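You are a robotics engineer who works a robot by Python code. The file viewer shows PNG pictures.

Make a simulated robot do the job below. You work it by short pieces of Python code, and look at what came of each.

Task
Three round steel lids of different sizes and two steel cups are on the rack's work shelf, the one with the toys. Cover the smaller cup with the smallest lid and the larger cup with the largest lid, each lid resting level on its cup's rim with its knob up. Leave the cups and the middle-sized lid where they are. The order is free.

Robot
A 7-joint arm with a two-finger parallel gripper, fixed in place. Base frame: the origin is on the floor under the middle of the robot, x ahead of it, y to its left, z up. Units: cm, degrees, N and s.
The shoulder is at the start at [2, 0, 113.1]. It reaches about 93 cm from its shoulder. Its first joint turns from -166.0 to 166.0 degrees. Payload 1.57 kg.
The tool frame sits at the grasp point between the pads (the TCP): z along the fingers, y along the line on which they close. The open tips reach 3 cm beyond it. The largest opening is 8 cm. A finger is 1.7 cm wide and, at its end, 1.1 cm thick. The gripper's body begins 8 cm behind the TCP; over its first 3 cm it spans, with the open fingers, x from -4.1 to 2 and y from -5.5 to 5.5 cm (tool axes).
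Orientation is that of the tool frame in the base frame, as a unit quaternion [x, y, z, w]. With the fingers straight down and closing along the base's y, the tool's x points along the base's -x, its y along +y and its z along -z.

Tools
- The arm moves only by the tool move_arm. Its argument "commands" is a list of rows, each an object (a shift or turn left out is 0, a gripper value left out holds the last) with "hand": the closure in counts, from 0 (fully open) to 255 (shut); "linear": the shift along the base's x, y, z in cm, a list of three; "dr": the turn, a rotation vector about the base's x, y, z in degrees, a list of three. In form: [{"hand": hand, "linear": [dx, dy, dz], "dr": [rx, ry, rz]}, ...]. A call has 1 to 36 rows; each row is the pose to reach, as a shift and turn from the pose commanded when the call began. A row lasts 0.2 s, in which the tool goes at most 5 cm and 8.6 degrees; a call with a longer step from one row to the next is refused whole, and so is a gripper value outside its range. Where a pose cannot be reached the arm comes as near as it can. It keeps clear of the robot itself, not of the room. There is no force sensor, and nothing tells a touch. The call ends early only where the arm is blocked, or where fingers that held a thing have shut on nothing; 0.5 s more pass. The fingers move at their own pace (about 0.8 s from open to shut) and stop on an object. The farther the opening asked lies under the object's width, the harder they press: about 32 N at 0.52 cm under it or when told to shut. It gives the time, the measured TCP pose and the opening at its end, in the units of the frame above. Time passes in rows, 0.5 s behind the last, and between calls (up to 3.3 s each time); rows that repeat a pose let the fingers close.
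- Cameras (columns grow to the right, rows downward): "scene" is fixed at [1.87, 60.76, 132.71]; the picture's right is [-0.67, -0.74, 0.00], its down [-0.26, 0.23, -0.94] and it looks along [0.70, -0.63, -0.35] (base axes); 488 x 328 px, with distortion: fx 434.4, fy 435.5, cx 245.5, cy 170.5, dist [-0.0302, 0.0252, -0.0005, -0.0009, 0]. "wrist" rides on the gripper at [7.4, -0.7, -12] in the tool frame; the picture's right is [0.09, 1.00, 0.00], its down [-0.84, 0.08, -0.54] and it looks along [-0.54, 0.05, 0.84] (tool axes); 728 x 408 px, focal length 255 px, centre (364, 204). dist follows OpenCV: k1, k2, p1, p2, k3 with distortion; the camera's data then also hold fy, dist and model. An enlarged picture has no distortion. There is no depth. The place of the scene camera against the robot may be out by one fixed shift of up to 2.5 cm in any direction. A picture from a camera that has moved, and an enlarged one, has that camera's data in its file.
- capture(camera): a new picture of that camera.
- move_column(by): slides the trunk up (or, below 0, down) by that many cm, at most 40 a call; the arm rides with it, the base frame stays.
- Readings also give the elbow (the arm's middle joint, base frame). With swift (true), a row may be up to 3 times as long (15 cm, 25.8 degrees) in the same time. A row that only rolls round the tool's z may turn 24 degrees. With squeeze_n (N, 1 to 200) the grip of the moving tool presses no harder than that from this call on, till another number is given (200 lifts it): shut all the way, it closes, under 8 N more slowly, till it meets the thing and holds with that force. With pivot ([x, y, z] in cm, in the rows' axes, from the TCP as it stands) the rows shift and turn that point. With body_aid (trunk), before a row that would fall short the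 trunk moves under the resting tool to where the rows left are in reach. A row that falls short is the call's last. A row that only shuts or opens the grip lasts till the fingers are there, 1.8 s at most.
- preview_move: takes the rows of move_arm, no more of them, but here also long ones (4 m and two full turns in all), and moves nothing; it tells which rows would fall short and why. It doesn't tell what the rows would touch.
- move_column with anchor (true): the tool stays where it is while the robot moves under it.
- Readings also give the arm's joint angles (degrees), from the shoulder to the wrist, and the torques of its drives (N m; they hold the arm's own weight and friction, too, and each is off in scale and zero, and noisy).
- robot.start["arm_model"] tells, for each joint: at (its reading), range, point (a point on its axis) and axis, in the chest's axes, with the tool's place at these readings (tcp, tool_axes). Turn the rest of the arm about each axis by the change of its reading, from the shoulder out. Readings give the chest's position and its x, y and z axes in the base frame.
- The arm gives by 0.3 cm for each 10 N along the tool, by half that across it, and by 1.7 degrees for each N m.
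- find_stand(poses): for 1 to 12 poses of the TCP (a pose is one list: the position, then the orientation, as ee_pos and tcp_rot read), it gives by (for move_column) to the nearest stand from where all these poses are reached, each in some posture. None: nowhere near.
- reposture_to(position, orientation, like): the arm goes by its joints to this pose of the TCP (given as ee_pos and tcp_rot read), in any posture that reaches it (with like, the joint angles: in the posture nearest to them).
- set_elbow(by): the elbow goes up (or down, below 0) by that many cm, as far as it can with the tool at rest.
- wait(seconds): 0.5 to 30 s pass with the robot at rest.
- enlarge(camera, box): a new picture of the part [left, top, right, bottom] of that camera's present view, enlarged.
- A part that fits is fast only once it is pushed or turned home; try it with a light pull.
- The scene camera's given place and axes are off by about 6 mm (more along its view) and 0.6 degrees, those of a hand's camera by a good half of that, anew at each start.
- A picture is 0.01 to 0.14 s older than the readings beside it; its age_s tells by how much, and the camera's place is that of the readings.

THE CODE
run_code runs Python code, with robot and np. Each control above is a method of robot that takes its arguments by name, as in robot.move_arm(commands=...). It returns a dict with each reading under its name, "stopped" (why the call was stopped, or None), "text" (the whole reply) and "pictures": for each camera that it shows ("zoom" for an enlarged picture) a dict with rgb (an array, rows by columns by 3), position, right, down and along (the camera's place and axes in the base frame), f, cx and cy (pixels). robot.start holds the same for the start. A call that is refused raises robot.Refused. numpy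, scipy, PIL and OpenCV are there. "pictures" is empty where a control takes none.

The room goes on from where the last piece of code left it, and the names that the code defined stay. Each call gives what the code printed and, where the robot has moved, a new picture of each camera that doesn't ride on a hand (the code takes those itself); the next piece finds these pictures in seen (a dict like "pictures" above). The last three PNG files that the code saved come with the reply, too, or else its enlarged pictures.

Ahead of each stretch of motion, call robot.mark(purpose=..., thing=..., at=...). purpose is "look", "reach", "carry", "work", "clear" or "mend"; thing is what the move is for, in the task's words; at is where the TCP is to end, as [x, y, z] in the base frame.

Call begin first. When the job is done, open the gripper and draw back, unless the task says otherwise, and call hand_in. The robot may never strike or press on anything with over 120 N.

Request:
begin()

```text
The code runs in /workdir/runs/start0.
time: 0.0
ee_pos: [39.05, -3.76, 121.78]
tcp_rot: [0.001, 1.0, 0.001, 0.0]
opening: 7.99
joint angles: [0.8, -0.1, -5.0, 104.1, 0.0, 76.0, -5.8]
joint torques: [-0.8, -6.15, 0.0, -4.28, -0.06, 0.0, 0.09]
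elbow: [5.36, -0.39, 149.19]
trunk travel left (down, up): [-31.1, 16.9]
chest position: [-0.02, -0.03, 113.11]
chest axes: [[1.0, 0.0004, 0.0], [-0.0004, 1.0, 0.0], [0.0, 0.0, 1.0]]
at 0 s; pictures: scene
```

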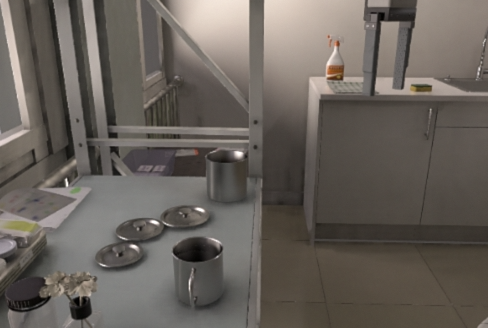

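```python
from PIL import Image
import json
s=robot.start
for k,v in s.items():
    if k not in('pictures',): print(k,v)
def save(p,name,scale=1):
    im=Image.fromarray(np.asarray(p['rgb']).astype(np.uint8))
    if scale!=1: im=im.resize((int(im.width*scale),int(im.height*scale)),Image.LANCZOS)
    im.save(name)
def info(p): return {k:v for k,v in p.items() if k!='rgb'}
sc=robot.capture(camera='scene')['pictures']['scene']; print(info(sc))
w0=robot.capture(camera='wrist')['pictures']['wrist']; print(info(w0))
save(sc,'sc.png',2.5); save(w0,'w0.png',1.5)
z=robot.enlarge(camera='scene',box=[80,135,280,320])['pictures']['zoom']; print(info(z),z['rgb'].shape)
save(z,'z.png')
```

```text
stopped None
text time: 0.0
ee_pos: [39.05, -3.76, 121.78]
tcp_rot: [0.001, 1.0, 0.001, 0.0]
opening: 7.99
joint angles: [0.8, -0.1, -5.0, 104.1, 0.0, 76.0, -5.8]
joint torques: [-0.8, -6.15, 0.0, -4.28, -0.06, 0.0, 0.09]
elbow: [5.36, -0.39, 149.19]
trunk travel left (down, up): [-31.1, 16.9]
chest position: [-0.02, -0.03, 113.11]
chest axes: [[1.0, 0.0004, 0.0], [-0.0004, 1.0, 0.0], [0.0, 0.0, 1.0]]
time 0.0
ee_pos [39.05, -3.76, 121.78]
tcp_rot [0.001, 1.0, 0.001, 0.0]
opening 7.99
joint angles [0.8, -0.1, -5.0, 104.1, 0.0, 76.0, -5.8]
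joint torques [-0.8, -6.15, 0.0, -4.28, -0.06, 0.0, 0.09]
elbow [5.36, -0.39, 149.19]
trunk travel left (down, up) [-31.1, 16.9]
chest position [-0.02, -0.03, 113.11]
chest axes [[1.0, 0.0004, 0.0], [-0.0004, 1.0, 0.0], [0.0, 0.0, 1.0]]
arm_model {'at': [0.76, -0.11, -5.05, 104.1, -0.01, 76.01, -5.83], 'range': [[-164.0, 164.0], [-84.0, 118.0], [-147.0, 147.0], [2.0, 147.0], [-164.0, 164.0], [-115.0, 115.0], [-172.0, 172.0]], 'point': [[2.0, 0.0, -14.0], [2.0, 0.0, 0.0], [1.98, 0.0, 10.8], [5.34, -0.35, 36.01], [16.66, -1.5, 36.69], [38.98, -3.77, 31.1], [38.98, -3.77, 24.1]], 'axis': [[0.0, 0.0, -1.0], [0.0133, 0.9999, 0.0], [-0.0018, 0.0, 1.0], [0.1012, 0.9949, 0.0002], [0.9653, -0.0982, -0.2419], [0.1012, 0.9949, 0.0], [-0.0001, 0.0, -1.0]], 'slides': [False, False, False, False, False, False, False], 'tcp': [38.98, -3.77, 8.6], 'tool_axes': [[-1.0, -0.0004, 0.0001], [-0.0004, 1.0, 0.0], [-0.0001, 0.0, -1.0]]}
{'position': array([  1.87,  60.76, 132.71]), 'right': array([-0.6692, -0.7431,  0.    ]), 'down': array([-0.258 ,  0.2324, -0.9378]), 'along': array([ 0.6968, -0.6276, -0.3472]), 'f': 434.4, 'cx': 245.5, 'cy': 170.5, 'fy': 435.5, 'dist': array([-0.0302,  0.0252, -0.0005, -0.0009,  0.    ]), 'model': 'radial', 'age_s': 0.121}
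{'position': array([ 31.68,  -4.57, 133.78]), 'right': array([-9.290e-02,  9.957e-01,  3.000e-04]), 'down': array([0.8367, 0.0779, 0.5422]), 'along': array([ 0.5398,  0.0506, -0.8402]), 'f': 254.7, 'cx': 364.0, 'cy': 204.0, 'age_s': 0.03}
{'position': array([  1.87,  60.76, 132.71]), 'right': array([-0.6692, -0.7431,  0.    ]), 'down': array([-0.258 ,  0.2324, -0.9378]), 'along': array([ 0.6968, -0.6276, -0.3472]), 'f': 766.8, 'cx': 360.0, 'cy': 62.5, 'age_s': 0.121} (327, 488, 3)
at 0 s; pictures: sc.png, w0.png, z.png
```

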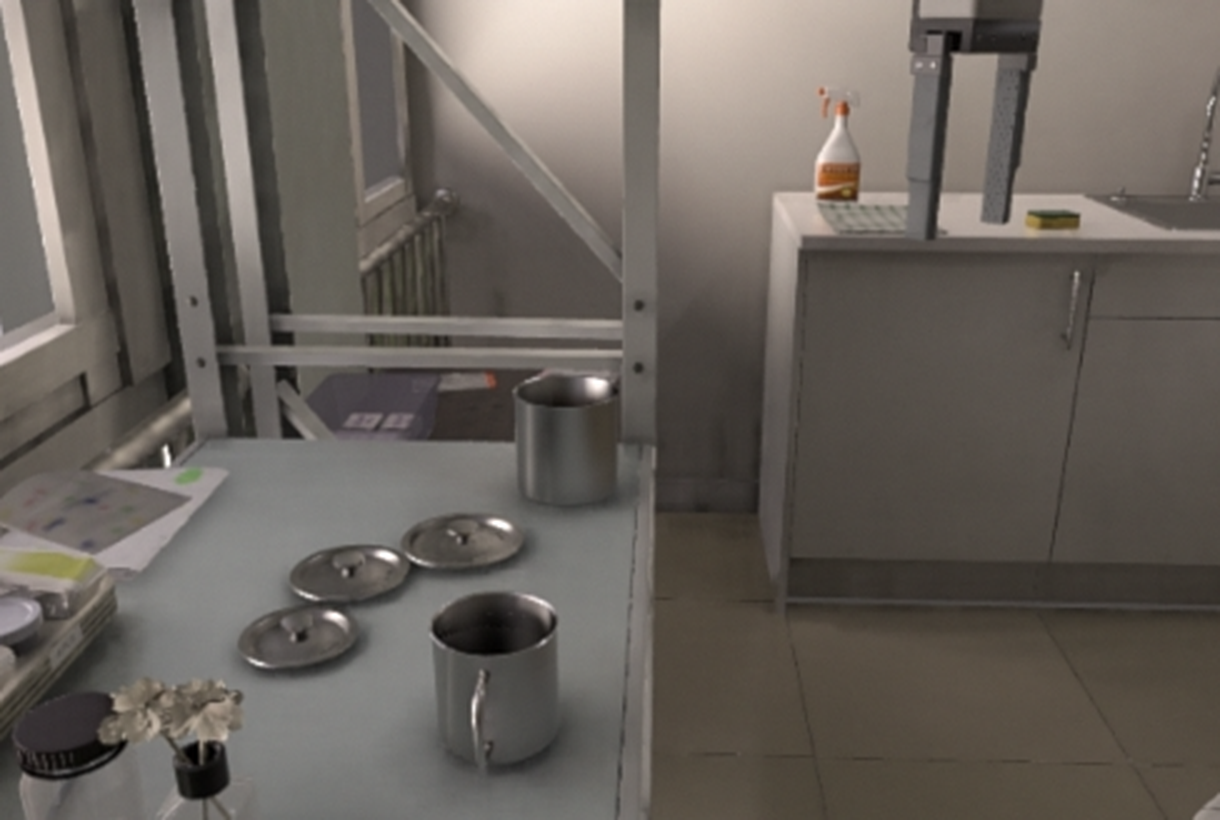

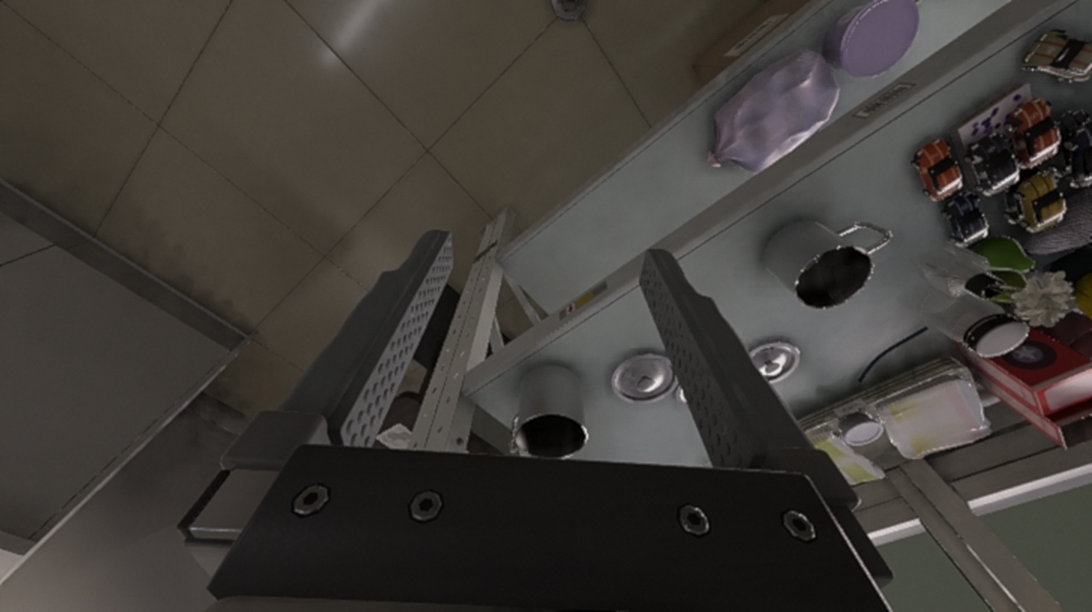

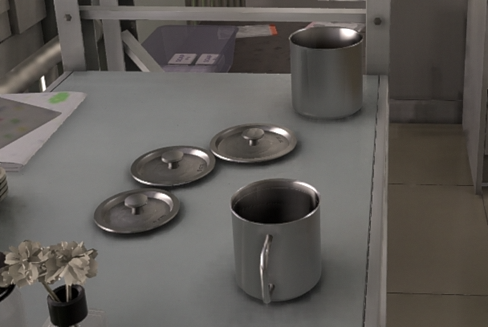

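```python
def zoom(cam,box):
    return robot.enlarge(camera=cam,box=box)['pictures']['zoom']
zA=zoom('scene',[90,195,215,279]); zB=zoom('scene',[150,230,270,311]); zC=zoom('scene',[185,143,280,207])
for n,zz in zip('ABC',(zA,zB,zC)):
    print(info(zz),zz['rgb'].shape); save(zz,f'z{n}.png',2.5)
```

```text
{'position': array([  1.87,  60.76, 132.71]), 'right': array([-0.6692, -0.7431,  0.    ]), 'down': array([-0.258 ,  0.2324, -0.9378]), 'along': array([ 0.6968, -0.6276, -0.3472]), 'f': 1687.3, 'cx': 606.3, 'cy': -94.9, 'age_s': 0.121} (327, 488, 3)
{'position': array([  1.87,  60.76, 132.71]), 'right': array([-0.6692, -0.7431,  0.    ]), 'down': array([-0.258 ,  0.2324, -0.9378]), 'along': array([ 0.6968, -0.6276, -0.3472]), 'f': 1748.6, 'cx': 387.3, 'cy': -239.1, 'age_s': 0.121} (327, 488, 3)
{'position': array([  1.87,  60.76, 132.71]), 'right': array([-0.6692, -0.7431,  0.    ]), 'down': array([-0.258 ,  0.2324, -0.9378]), 'along': array([ 0.6968, -0.6276, -0.3472]), 'f': 2227.4, 'cx': 310.4, 'cy': 140.7, 'age_s': 0.121} (327, 488, 3)
at 0 s; pictures: zA.png, zB.png, zC.png
```

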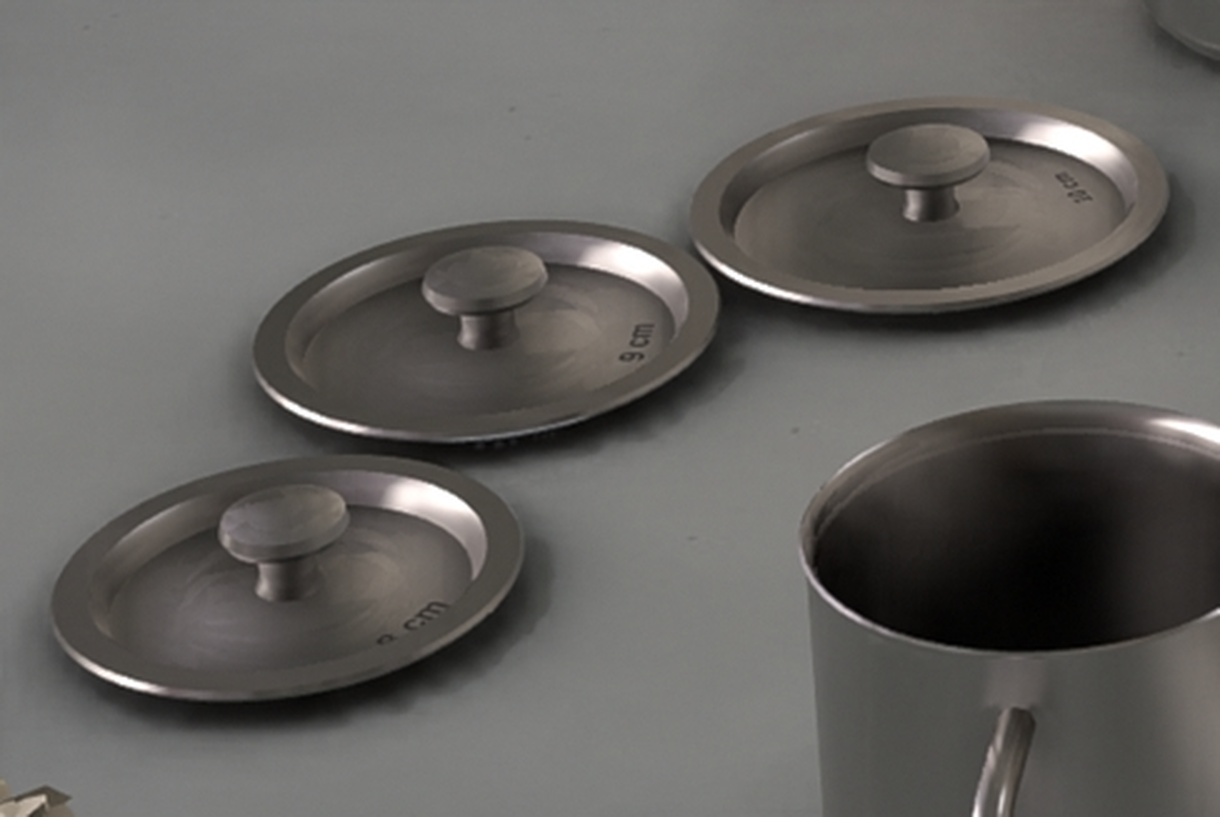

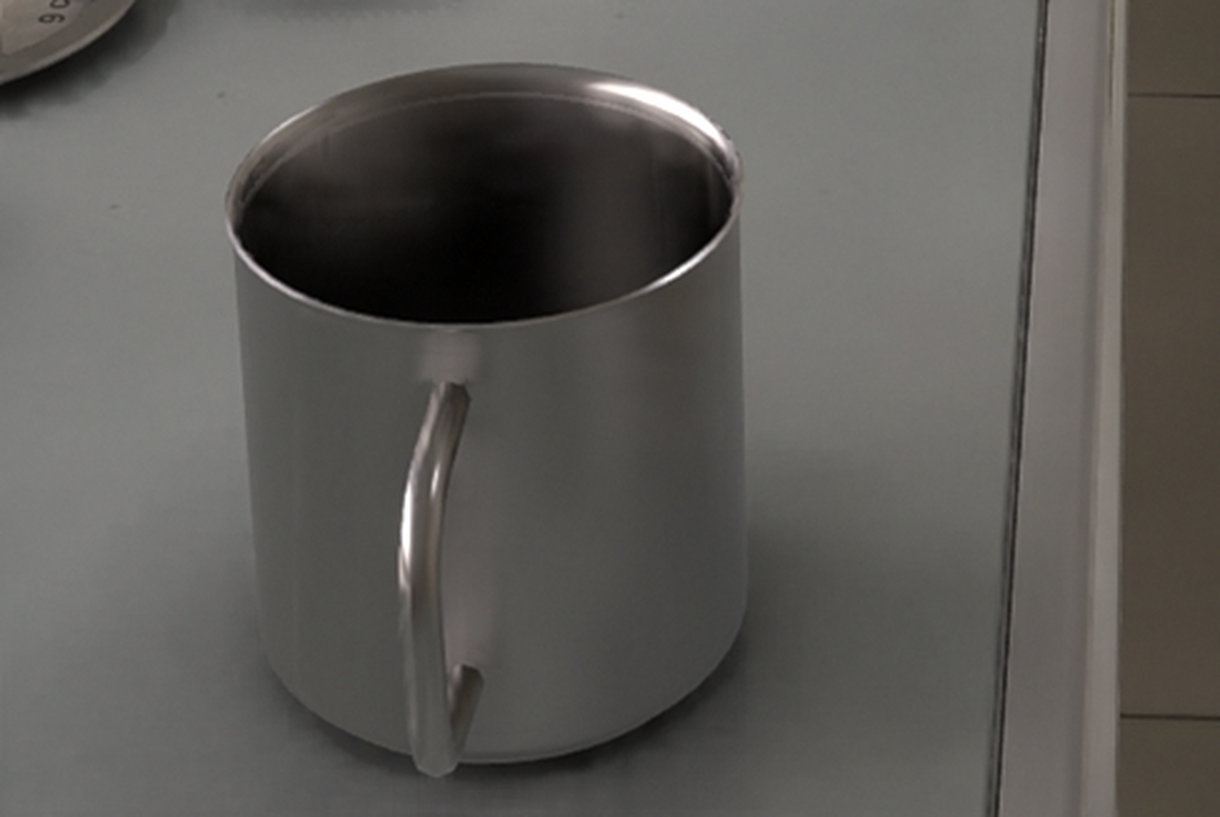

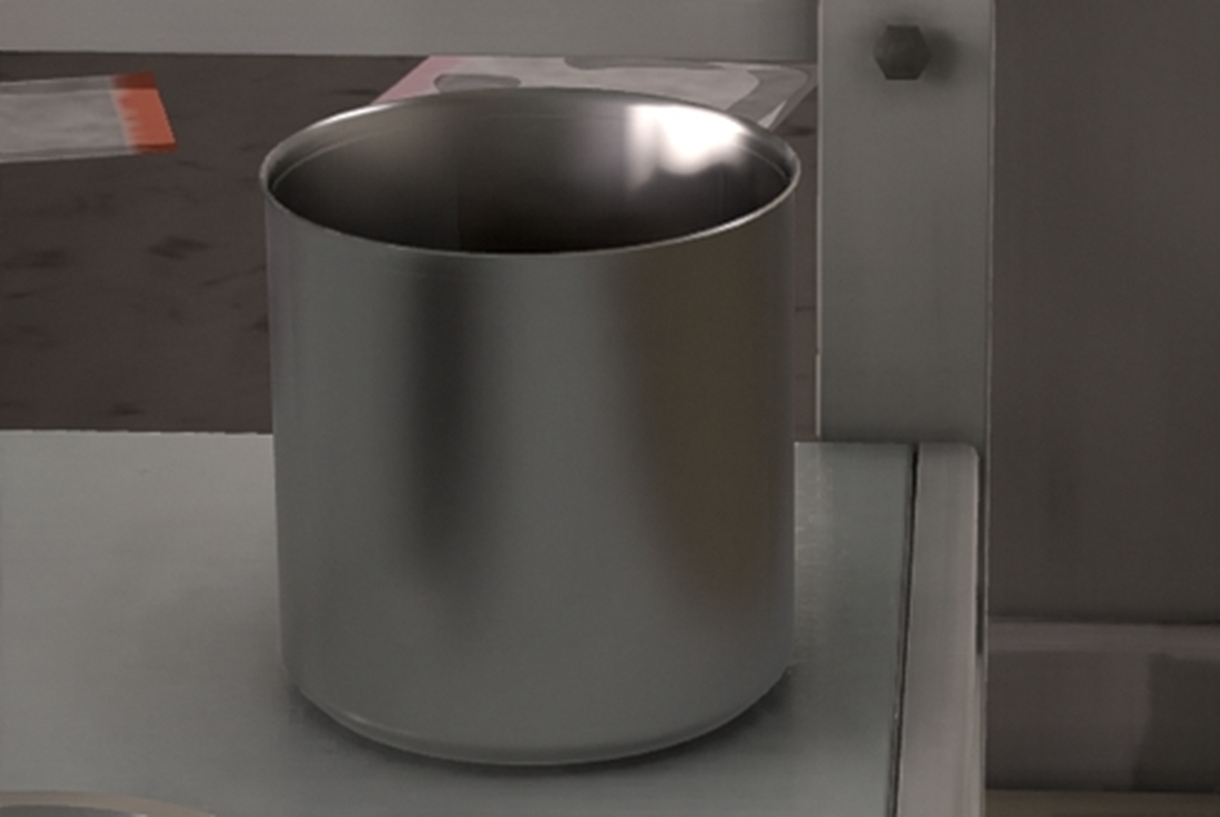

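```python
wA=zoom('wrist',[400,205,545,286]); wB=zoom('wrist',[485,135,620,211]); wC=zoom('wrist',[305,235,440,311])
for n,zz in zip('ABC',(wA,wB,wC)):
    print(info(zz),zz['rgb'].shape); save(zz,f'w{n}.png',2)
```

```text
{'position': array([ 31.68,  -4.57, 133.78]), 'right': array([-9.290e-02,  9.957e-01,  3.000e-04]), 'down': array([0.8367, 0.0779, 0.5422]), 'along': array([ 0.5398,  0.0506, -0.8402]), 'f': 1278.7, 'cx': -180.7, 'cy': -4.4, 'age_s': 0.03} (408, 728, 3)
{'position': array([ 31.68,  -4.57, 133.78]), 'right': array([-9.290e-02,  9.957e-01,  3.000e-04]), 'down': array([0.8367, 0.0779, 0.5422]), 'along': array([ 0.5398,  0.0506, -0.8402]), 'f': 1367.3, 'cx': -647.9, 'cy': 370.4, 'age_s': 0.03} (408, 728, 3)
{'position': array([ 31.68,  -4.57, 133.78]), 'right': array([-9.290e-02,  9.957e-01,  3.000e-04]), 'down': array([0.8367, 0.0779, 0.5422]), 'along': array([ 0.5398,  0.0506, -0.8402]), 'f': 1367.3, 'cx': 318.4, 'cy': -166.4, 'age_s': 0.03} (408, 728, 3)
at 0 s; pictures: wA.png, wB.png, wC.png
```

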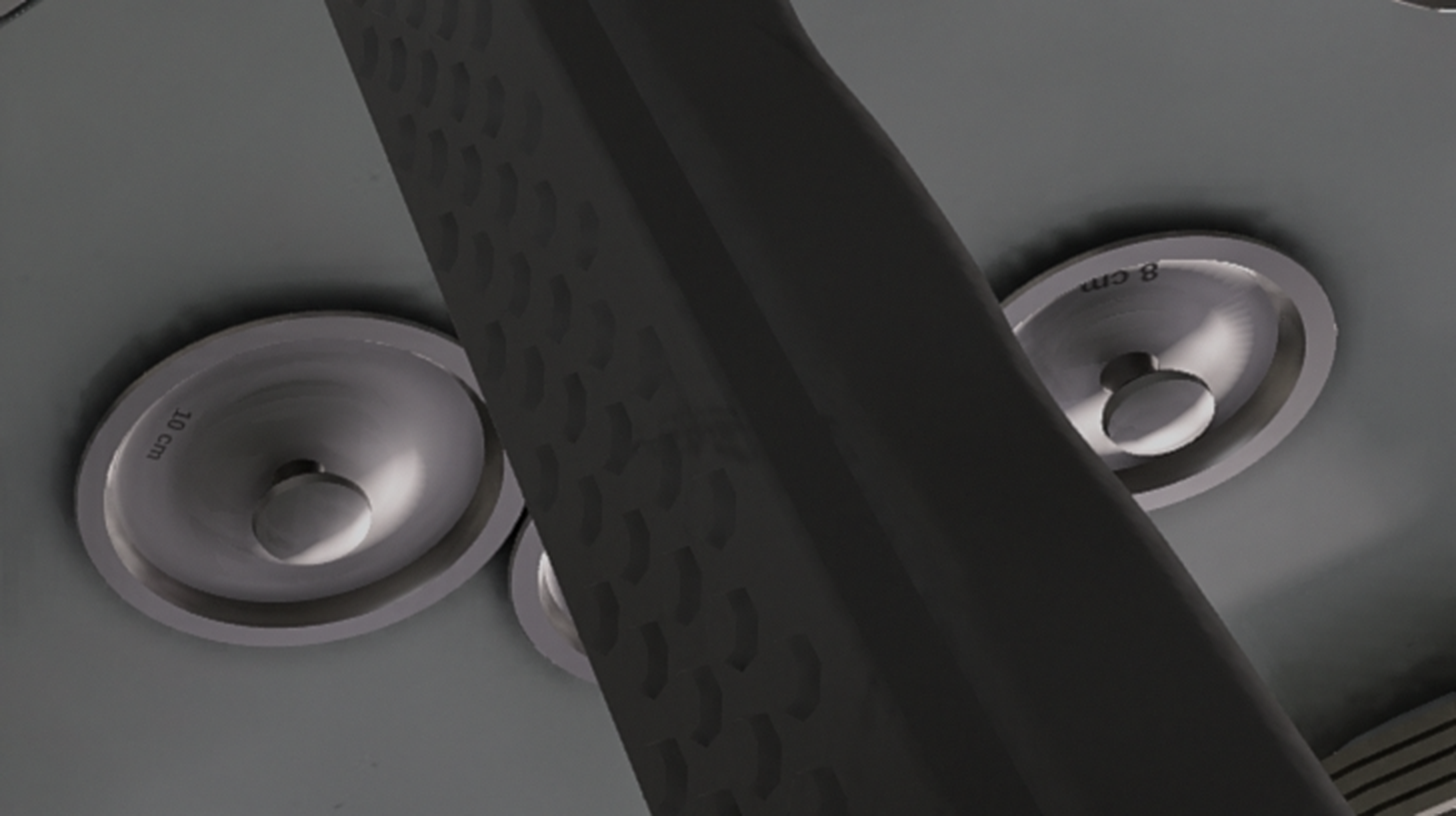

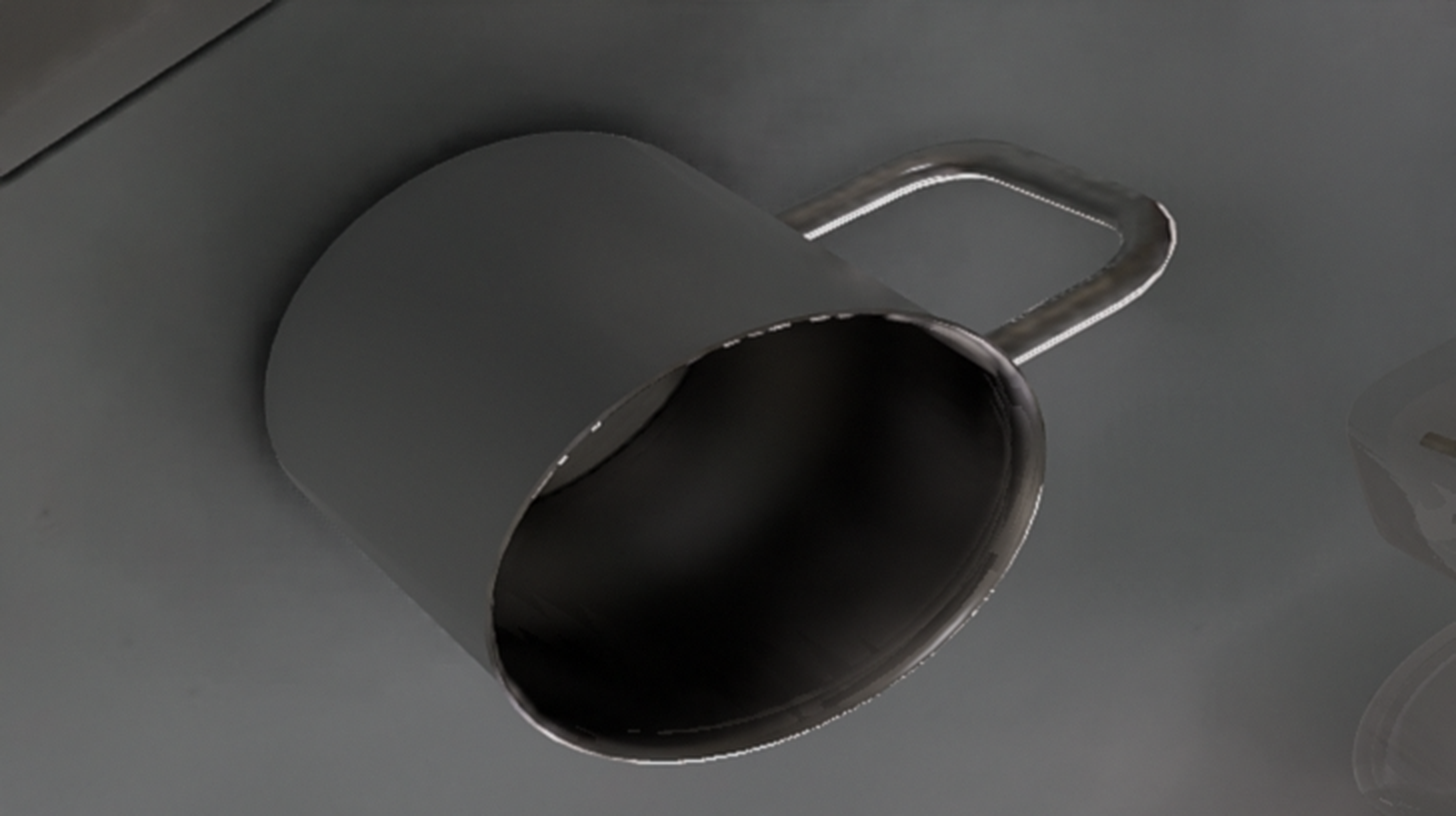

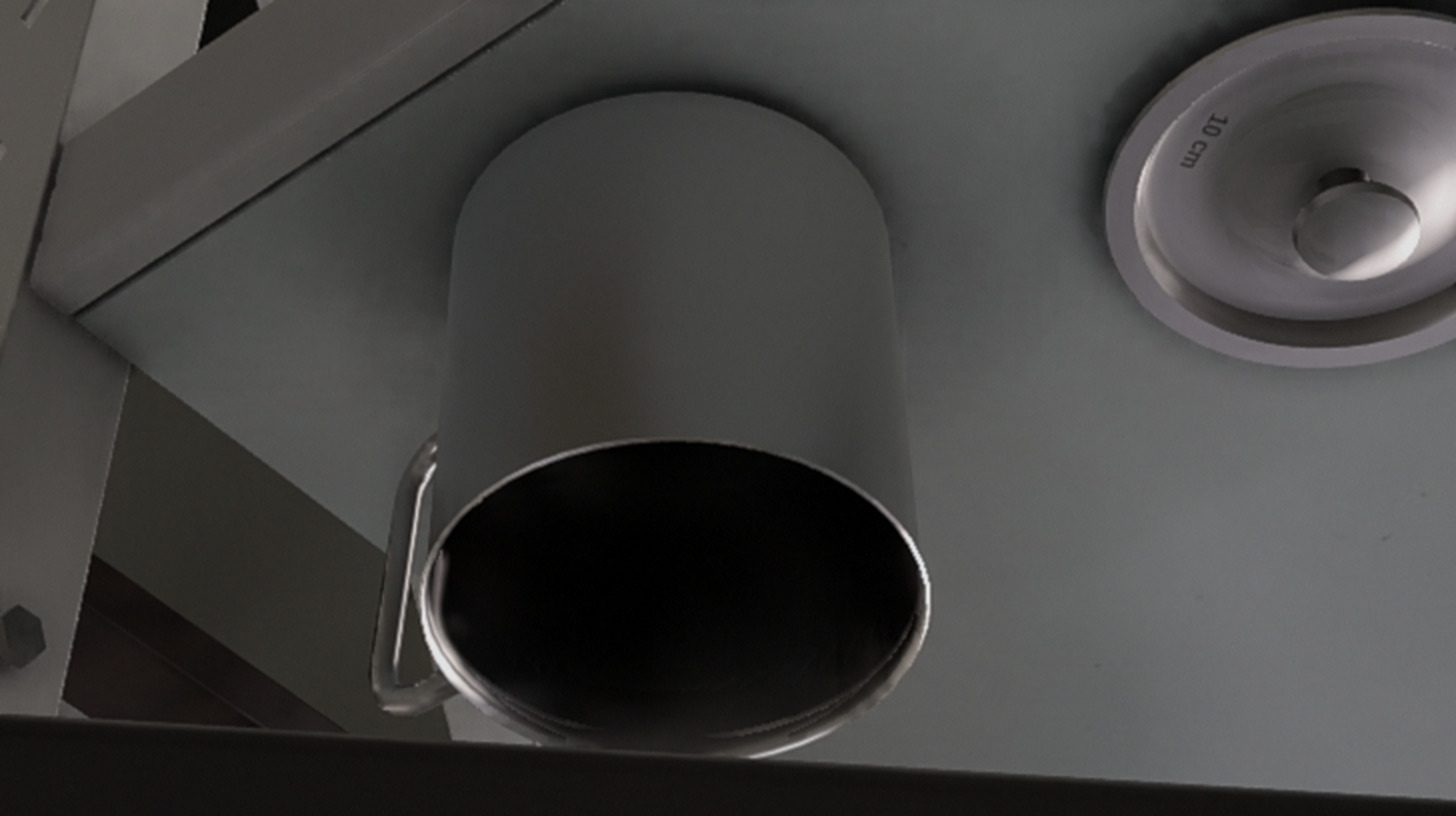

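```python
from scipy.optimize import least_squares
from scipy.spatial.transform import Rotation as Rot
import cv2
def ray(p,u,v):
    d=p['along']+p['right']*(u-p['cx'])/p['f']+p['down']*(v-p['cy'])/p.get('fy',p['f'])
    return np.array(p['position']),d/np.linalg.norm(d)
def proj(p,X):
    d=np.atleast_2d(X)-p['position']; zz=d@p['along']
    return np.stack([p['cx']+p['f']*(d@p['right'])/zz,p['cy']+p.get('fy',p['f'])*(d@p['down'])/zz],1)
def tri(rs):
    A=np.zeros((3,3));b=np.zeros(3)
    for o,d in rs:
        M=np.eye(3)-np.outer(d,d);A+=M;b+=M@o
    X=np.linalg.solve(A,b)
    return X,[round(np.linalg.norm(np.cross(X-o,d)),2) for o,d in rs]
def onz(p,u,v,z):
    o,d=ray(p,u,v); return o+d*(z-o[2])/d[2]
np.set_printoptions(precision=2,suppress=True)
print('knob10',tri([ray(zA,928/2.5,151/2.5),ray(wA,312/2,520/2)]))
print('knob8',tri([ray(zA,284/2.5,516/2.5),ray(wA,1160/2,414/2)]))
print('cupS',tri([ray(zB,485/2.5,192/2.5),ray(wB,768/2,538/2)]))
print('cupL',tri([ray(zC,530/2.5,170/2.5),ray(wC,675/2,602/2)]))
print('corner',tri([ray(zC,918/2.5,444/2.5),ray(wC,76/2,315/2)]))
obs={
'cupS':[(zB,2.5,[(226,210),(250,153),(330,98),(420,71),(510,62),(600,71),(690,105),(735,148),(744,182),(725,230),(660,286),(560,318),(460,327),(360,317),(280,289),(238,250)]),
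        (wB,2,[(488,630),(502,550),(560,455),(640,385),(730,340),(850,312),(940,317),(1010,358),(1046,445),(1030,530),(980,612),(880,696),(780,743),(660,765),(570,750),(510,705)])],
'cupL':[(zC,2.5,[(260,178),(290,137),(370,106),(450,92),(540,87),(640,93),(730,113),(785,142),(802,172),(780,205),(700,238),(620,252),(530,257),(420,251),(330,231),(275,204)]),
        (wC,2,[(419,605),(440,535),(500,482),(580,449),(680,437),(780,451),(860,487),(915,545),(931,600),(915,660),(860,716),(790,748),(500,724),(440,668)])],
'lid10':[(zA,2.5,[(689,220),(720,163),(800,120),(880,101),(960,96),(1060,106),(1130,136),(1169,190)]),
        (wA,2,[(78,510),(100,574),(170,626),(270,646),(370,631),(460,585),(510,527)])],
'lid8':[(zA,2.5,[(51,610),(85,545),(170,490),(260,463),(350,455),(440,466),(500,497),(524,545)]),
        (wA,2,[(1337,330),(1320,390),(1270,452),(1200,494),(1150,510)])],
'knob10':[(zA,2.5,[(866,158),(885,135),(930,124),(975,131),(990,148),(970,168),(925,178),(882,173)]),
         (wA,2,[(254,524),(270,489),(315,473),(358,488),(371,515),(352,550),(305,565),(268,552)])],
'knob8':[(zA,2.5,[(219,524),(240,498),(290,484),(335,491),(349,508),(328,534),(275,547),(232,540)]),
         (wA,2,[(1106,425),(1125,388),(1170,371),(1205,382),(1215,403),(1195,440),(1148,456),(1117,447)])],
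}
def fitc(ob,x0):
    def res(x):
        r=[]
        for p,sc_,pts in ob:
            for u,v in pts:
                X=onz(p,(u+.5)/sc_-.5,(v+.5)/sc_-.5,x[2]); r.append(np.hypot(*(X[:2]-x[:2]))-x[3])
        return r
    o=least_squares(res,x0); return o.x,np.std(o.fun)
for k,ob in obs.items():
    X,_=tri([ray(p,*(np.mean(pts,0)/sc_)) for p,sc_,pts in ob])
    x,e=fitc(ob,[*X,3]); print(k,x,round(e,3))
    for o1 in ob:
        P=np.array([onz(o1[0],u/o1[1],v/o1[1],x[2])[:2] for u,v in o1[2]])
        o=least_squares(lambda c:np.hypot(*(P-c[:2]).T)-c[2],[x[0],x[1],x[3]]);print('    ',o.x,np.std(o.fun).round(3))
```

```text
knob10 (array([71.6 , 14.52, 92.51]), [np.float64(0.7), np.float64(0.7)])
knob8 (array([66.71, 32.11, 92.54]), [np.float64(0.66), np.float64(0.66)])
cupS (array([48.56, 27.77, 98.68]), [np.float64(0.64), np.float64(0.64)])
cupL (array([ 74.79,   0.38, 100.5 ]), [np.float64(0.79), np.float64(0.79)])
corner (array([ 78.15, -12.53,  91.01]), [np.float64(0.72), np.float64(0.72)])
cupS [48.74 27.36 98.84  3.86] 0.545
     [49.42 27.67  3.86] 0.02
     [48.05 27.03  3.78] 0.023
cupL [ 74.14   0.34 101.24   4.9 ] 0.75
     [74.95  0.81  4.81] 0.029
     [72.89 -0.02  4.63] 0.026
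lid10 [71.69 14.25 92.03  4.69] 0.69
     [71.9  14.84  5.15] 0.033
     [70.25 13.86  4.98] 0.015
lid8 [67.83 31.54 91.05  4.41] 0.618
     [68.49 31.68  4.26] 0.02
     [66.34 31.96  4.09] 0.023
knob10 [70.99 14.28 93.09  1.55] 0.674
     [71.92 14.82  1.34] 0.02
     [70.14 13.81  1.33] 0.054
knob8 [66.2  31.55 92.96  1.44] 0.637
     [67.25 32.23  1.14] 0.02
     [65.57 31.11  1.17] 0.055
at 0 s; pictures: none, as the robot has not moved
```

```python
zG=zoom('scene',[345,45,430,102]); save(zG,'zG.png',2.5); print(info(zG))
wG=zoom('wrist',[250,110,490,245]); save(wG,'wG.png',2); print(info(wG))
tcp=np.array(s['ee_pos']);R0=Rot.from_quat(s['tcp_rot']).as_matrix()
for y in(-4,4):
  for x in(-.85,.85):
    X=tcp+R0@[x,y,3]; print(x,y,proj(zG,X)*2.5,proj(wG,X)*2)
def ori(yaw,tilt):
    return Rot.from_euler('z',yaw,degrees=True)*Rot.from_euler('y',-tilt,degrees=True)*Rot.from_quat([0,1,0,0])
print(ori(0,20).as_matrix())
for t in (0,10,15,20):
    P=[[70,14,94.5,*ori(10,t).as_quat()],[73.5,0,108,*ori(0,t).as_quat()],[65.5,31,94.5,*ori(25,t).as_quat()],[48,27,102,*ori(25,t).as_quat()]]
    r=robot.find_stand(poses=[[float(a) for a in p] for p in P]); print(t,r['text'])
```

```text
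{'position': array([  1.87,  60.76, 132.71]), 'right': array([-0.67, -0.74,  0.  ]), 'down': array([-0.26,  0.23, -0.94]), 'along': array([ 0.7 , -0.63, -0.35]), 'f': 2462.6, 'cx': -565.7, 'cy': 714.9, 'age_s': 0.121}
{'position': array([ 31.68,  -4.57, 133.78]), 'right': array([-0.09,  1.  ,  0.  ]), 'down': array([0.84, 0.08, 0.54]), 'along': array([ 0.54,  0.05, -0.84]), 'f': 769.7, 'cx': 345.9, 'cy': 284.1, 'age_s': 0.03}
-0.85 -4 [[695.22 738.58]] [[332.57 430.09]]
0.85 -4 [[824.98 758.54]] [[327.48 285.02]]
-0.85 4 [[318.9  826.13]] [[1050.32  490.77]]
0.85 4 [[451.66 849.09]] [[1085.59  352.64]]
[[-0.94  0.    0.34]
 [ 0.    1.    0.  ]
 [-0.34  0.   -0.94]]
0 by: None
10 by: None
15 by: 10.0
20 by: 0.0
at 0 s; pictures: scene, zG.png, wG.png
```

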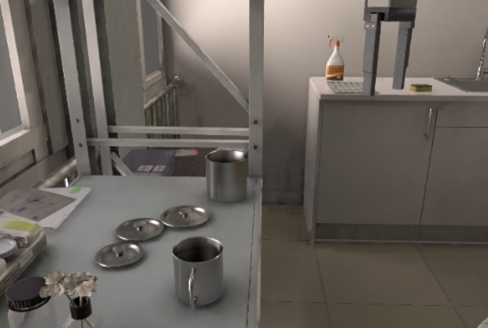

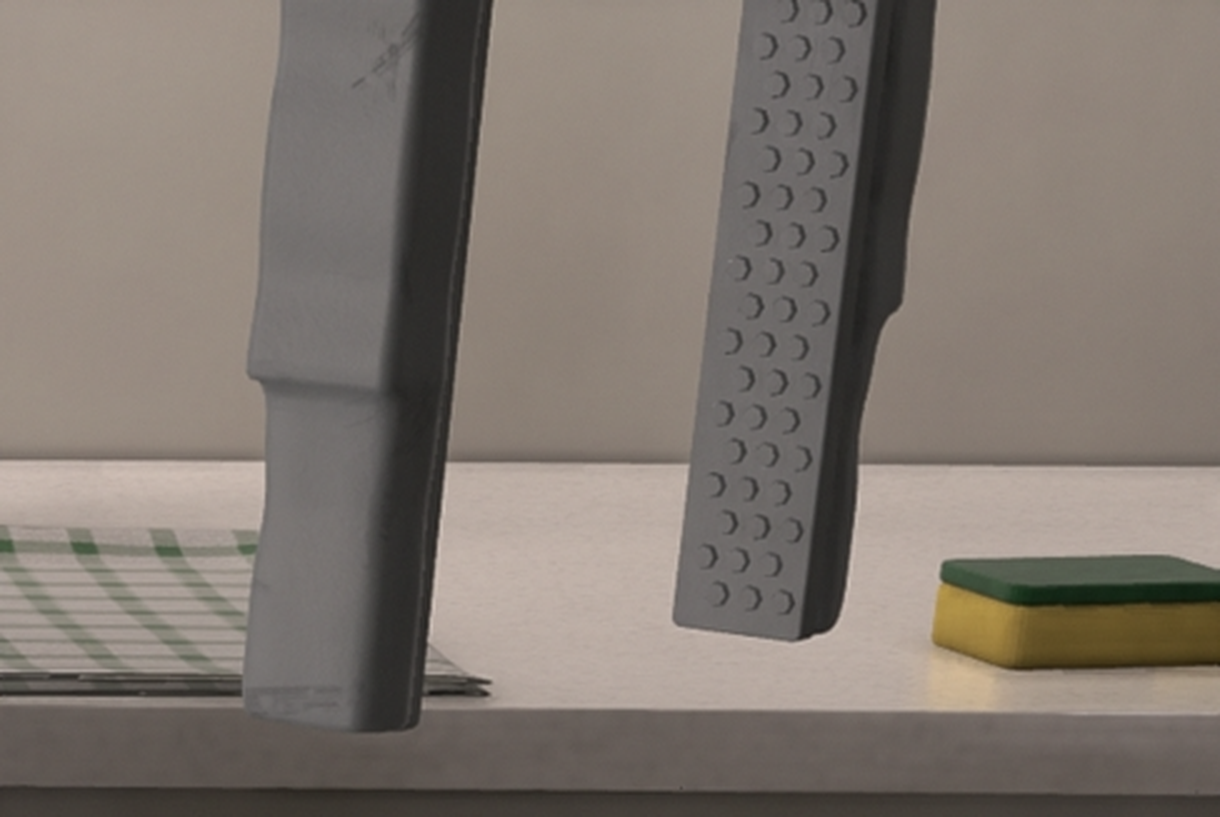

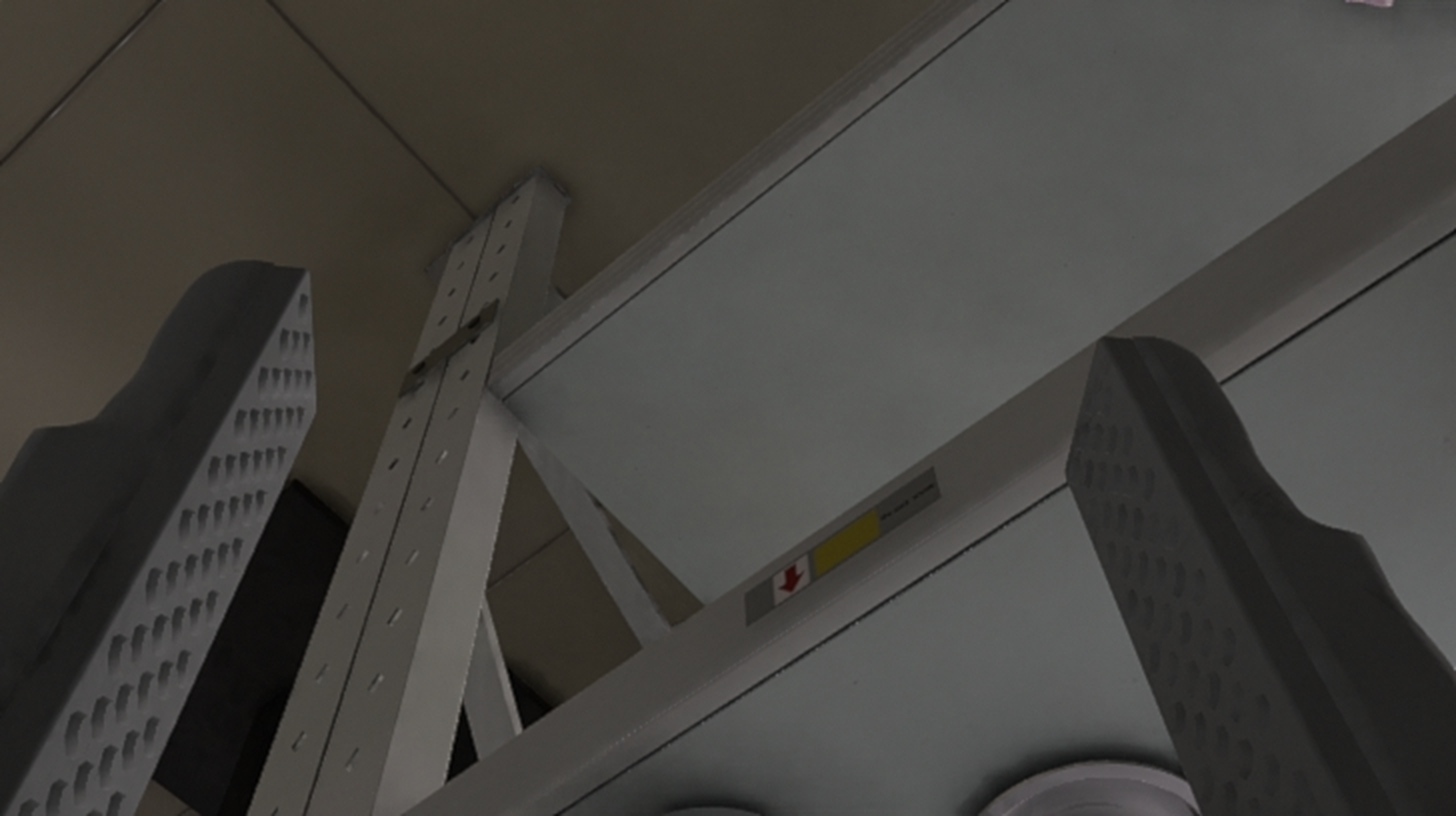

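```python
def isw(p): return np.linalg.norm(p['position']-sc['position'])>1
def corr(p,P):
    q=dict(p); M=np.stack([p['right'],p['down'],p['along']],1)
    if isw(p): q['position']=p['position']+M@P['wp']; M2=M@Rot.from_rotvec(np.radians(P['wr'])).as_matrix()
    else: q['position']=p['position']+P['sp']; M2=M@Rot.from_rotvec(np.radians(P['sr'])).as_matrix()
    q['right'],q['down'],q['along']=M2.T
    return q
def pose(r): return np.array(r['ee_pos']),Rot.from_quat(r['tcp_rot']).as_matrix(),r['opening']
fing=[(zG,2.5,pose(s),[((-1,-1),(673,624)),((1,-1),(800,641)),((1,1),(420,727))]),
      (wG,2,pose(s),[((-1,-1),(316,412)),((1,-1),(308,268)),((-1,1),(1065,475)),((1,1),(1102,337))])]
pobs={'corner':[(zC,2.5,(918,444)),(wC,2,(76,315))],'bolt':[(zC,2.5,(901,53)),(wC,2,(18,637))]}
P0={'sp':np.zeros(3),'sr':np.zeros(3),'wp':np.zeros(3),'wr':np.zeros(3),'fg':np.array([.85,.1,3.]),
 'cupS':np.array([48.5,27.5,98,3.8]),'cupL':np.array([74,0,100,4.8]),'lid10':np.array([71,14,91,5.]),'lid8':np.array([67,32,91,4.2]),
 'knob10':np.array([71,14,92,1.3]),'knob8':np.array([67,32,92,1.2]),'corner':np.array([78,-12,90.]),'bolt':np.array([78,-12,99.])}
def bundle(P0,obs,pobs,fing,verbose=True):
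    keys=list(P0); sz=np.cumsum([0]+[len(P0[k]) for k in keys])
    un=lambda x:{k:x[sz[i]:sz[i+1]] for i,k in enumerate(keys)}
    def res(x):
        P=un(x); r=[*(P['sp']/1.5),*(P['sr']/.4),*(P['wp']/.25),*(P['wr']/.25),*((P['fg']-[.85,.1,3])/[.05,.15,.1])]
        for k,ob in obs.items():
            c=P[k]
            for p,s_,pts in ob:
                q=corr(p,P); uv=(np.array(pts)+.5)/s_-.5
                D=q['along']+np.outer((uv[:,0]-q['cx'])/q['f'],q['right'])+np.outer((uv[:,1]-q['cy'])/q['f'],q['down'])
                X=q['position']+D*((c[2]-q['position'][2])/D[:,2])[:,None]
                r+=list((np.hypot(*(X[:,:2]-c[:2]).T)-c[3])/(.03*np.sqrt(len(pts))))
        for k,ob in pobs.items():
            for p,s_,uv in ob:
                q=corr(p,P); r+=list((proj(q,P[k])[0]-((np.array(uv)+.5)/s_-.5))/q['f']*((P[k]-q['position'])@q['along'])/.1)
        for p,s_,(t,R,op),l in fing:
            q=corr(p,P)
            for (a,b),uv in l:
                X=t+R@[a*P['fg'][0],b*(op/2+P['fg'][1]),P['fg'][2]]
                r+=list((proj(q,X)[0]-((np.array(uv)+.5)/s_-.5))/q['f']*((X-q['position'])@q['along'])/(.04 if isw(p) else .1))
        for a,b in(('lid10','knob10'),('lid8','knob8')):
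            if a in obs and b in obs: r+=list((P[a][:2]-P[b][:2])/.04)
        return np.array(r)
    o=least_squares(res,np.concatenate([P0[k] for k in keys]))
    P=un(o.x); S=un(np.sqrt(np.diag(np.linalg.pinv(o.jac.T@o.jac))))
    if verbose:
        print('cost',round(2*o.cost,1),len(o.fun))
        for k in keys: print(k,P[k],'+-',S[k])
    return P
P=bundle(P0,obs,pobs,fing)
zs=P['corner'][2]
print('stem base 10', [ (z,onz(corr(zA,P),930/2.5,212/2.5,z)) for z in np.arange(zs,zs+1.1,.25)])
print('stem base 8', [ (z,onz(corr(zA,P),287/2.5,588/2.5,z)) for z in np.arange(zs,zs+1.1,.25)])
print('flower',tri([ray(corr(sc,P),175/2.5,705/2.5),ray(corr(w0,P),1043/1.5,298/1.5)]))
print('jar',tri([ray(corr(sc,P),68/2.5,722/2.5),ray(corr(w0,P),1002/1.5,338/1.5)]))
```

```text
cost 24.4 163
sp [-0.46  0.67 -1.2 ] +- [0.6  0.95 0.32]
sr [-0.04  0.3  -0.01] +- [0.17 0.23 0.16]
wp [0.07 0.15 0.18] +- [0.06 0.07 0.2 ]
wr [-0.05 -0.16 -0.08] +- [0.17 0.19 0.15]
fg [0.84 0.13 2.98] +- [0.02 0.05 0.1 ]
cupS [48.85 28.02 97.54  3.88] +- [0.23 0.43 0.4  0.06]
cupL [75.29  0.17 99.5   4.88] +- [0.55 0.15 0.37 0.07]
lid10 [72.04 14.53 90.25  5.21] +- [0.53 0.29 0.52 0.09]
lid8 [67.06 32.34 90.27  4.22] +- [0.49 0.52 0.54 0.08]
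knob10 [72.03 14.52 91.32  1.37] +- [0.53 0.29 0.5  0.03]
knob8 [67.06 32.32 91.38  1.18] +- [0.49 0.52 0.51 0.03]
corner [ 78.82 -13.02  89.68] +- [0.65 0.25 0.54]
bolt [ 79.11 -12.71  98.13] +- [0.65 0.24 0.42]
stem base 10 [(np.float64(89.68356471528512), array([72.29, 14.38, 89.68])), (np.float64(89.93356471528512), array([71.87, 14.66, 89.93])), (np.float64(90.18356471528512), array([71.44, 14.94, 90.18])), (np.float64(90.43356471528512), array([71.02, 15.22, 90.43])), (np.float64(90.68356471528512), array([70.6 , 15.5 , 90.68]))]
stem base 8 [(np.float64(89.68356471528512), array([67.36, 32.3 , 89.68])), (np.float64(89.93356471528512), array([66.97, 32.47, 89.93])), (np.float64(90.18356471528512), array([66.58, 32.65, 90.18])), (np.float64(90.43356471528512), array([66.18, 32.82, 90.43])), (np.float64(90.68356471528512), array([65.79, 33.  , 90.68]))]
flower (array([ 47.58,  47.28, 100.98]), [np.float64(0.26), np.float64(0.26)])
jar (array([54.11, 50.65, 98.37]), [np.float64(0.04), np.float64(0.04)])
at 0 s; pictures: none, as the robot has not moved
```

```python
from scipy.interpolate import CubicSpline
cmd={'p':np.array(s['ee_pos'],float),'R':Rot.from_quat(s['tcp_rot']),'h':0}
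def bez(ctrl,n=200):
    C=np.array(ctrl,float); t=np.linspace(0,1,n)[:,None,None]; B=np.repeat(C[None],n,0)
    while B.shape[1]>1: B=B[:,:-1]*(1-t)+B[:,1:]*t
    return B[:,0]
def plan(ctrl,R=None,hand=None,n=None,vmax=4.0):
    pts=bez([cmd['p'],*ctrl]); L=np.r_[0,np.cumsum(np.linalg.norm(np.diff(pts,axis=0),axis=1))]
    R=cmd['R'] if R is None else R
    rv=np.degrees((R*cmd['R'].inv()).as_rotvec())
    if n is None: n=int(max(3,np.ceil(1.5*L[-1]/vmax),np.ceil(1.5*np.linalg.norm(rv)/7)))
    rows=[]
    for i in range(1,n+1):
        u=i/n; e=u*u*(3-2*u)
        p=np.array([np.interp(e*L[-1],L,pts[:,k]) for k in range(3)])
        row={'linear':[float(a) for a in p-cmd['p']],'dr':[float(a) for a in rv*e]}
        if hand is not None: row['hand']=int(round(cmd['h']+(hand-cmd['h'])*min(1,u*1.3)))
        rows.append(row)
    return rows,pts[-1],R,hand
def go(pl,**kw):
    rows,p,R,h=pl
    r=robot.move_arm(commands=rows,**kw)
    cmd['p']=np.array(p);cmd['R']=R
    if h is not None: cmd['h']=h
    print(r['text']); print('cmd',cmd['p'],np.round(R.as_quat(),3).tolist())
    return r
R1=ori(6,20); tz1=R1.as_matrix()[:,2]
def grasp_tcp(knob,R): return np.array(knob[:3])-[0,0,.18]-R.as_matrix()[:,2]*2.38
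g1=grasp_tcp(P['knob10'],R1); pre1=g1-tz1*5.5
print(g1,pre1)
pl=plan([[58,8,118],pre1-tz1*8,pre1],R1,hand=90)
print(len(pl[0]),robot.preview_move(commands=pl[0])['text'])
rv=pl[0][-1]['dr']
pts=[pre1,g1,g1+[0,0,13],g1+[3.3,-14.3,13],g1+[3.3,-14.3,9.3]]
print(robot.preview_move(commands=[{'linear':[float(a) for a in p-cmd['p']],'dr':rv} for p in pts])['text'])
```

```text
[71.22 14.43 93.38] [69.35 14.24 98.55]
17 every row is in reach
every row is in reach
at 0 s; pictures: scene
```

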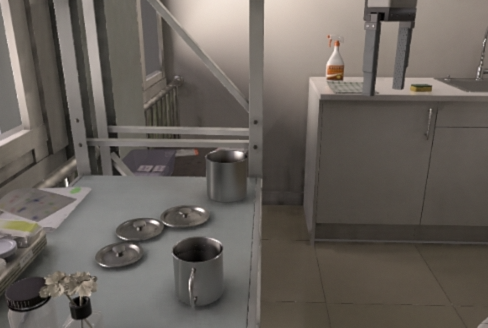

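```python
robot.mark(purpose='reach',thing='largest lid',at=[float(a) for a in g1])
r1=go(plan([[53,6,112],pre1-tz1*8,pre1],R1,hand=95))
w1=robot.capture(camera='wrist')['pictures']['wrist']; save(w1,'w1.png',2)
s1=robot.capture(camera='scene')['pictures']['scene']; save(s1,'s1.png',2.5)
```

```text
time: 2.7
ee_pos: [57.4, 8.01, 109.68]
tcp_rot: [-0.027, 0.995, 0.004, 0.099]
opening: 5.41
joint angles: [-8.5, 27.1, 0.2, 88.9, -1.3, 52.6, 6.3]
joint torques: [-2.97, -13.63, 1.04, -4.84, -0.23, -0.16, 0.12]
elbow: [21.23, 3.06, 143.61]
joints allow a turn about the tool's z of: [210.0, -220.0]
trunk travel left (down, up): [-31.1, 16.9]
chest position: [-0.02, -0.07, 113.11]
chest axes: [[1.0, 0.0, 0.0001], [0.0, 1.0, 0.0005], [-0.0001, -0.0005, 1.0]]
stopped in row 11: the arm was blocked; the commanded pose is now the measured one
cmd [69.35 14.24 98.55] [-0.052, 0.983, 0.009, 0.173]
at 3 s; pictures: scene, w1.png, s1.png
```

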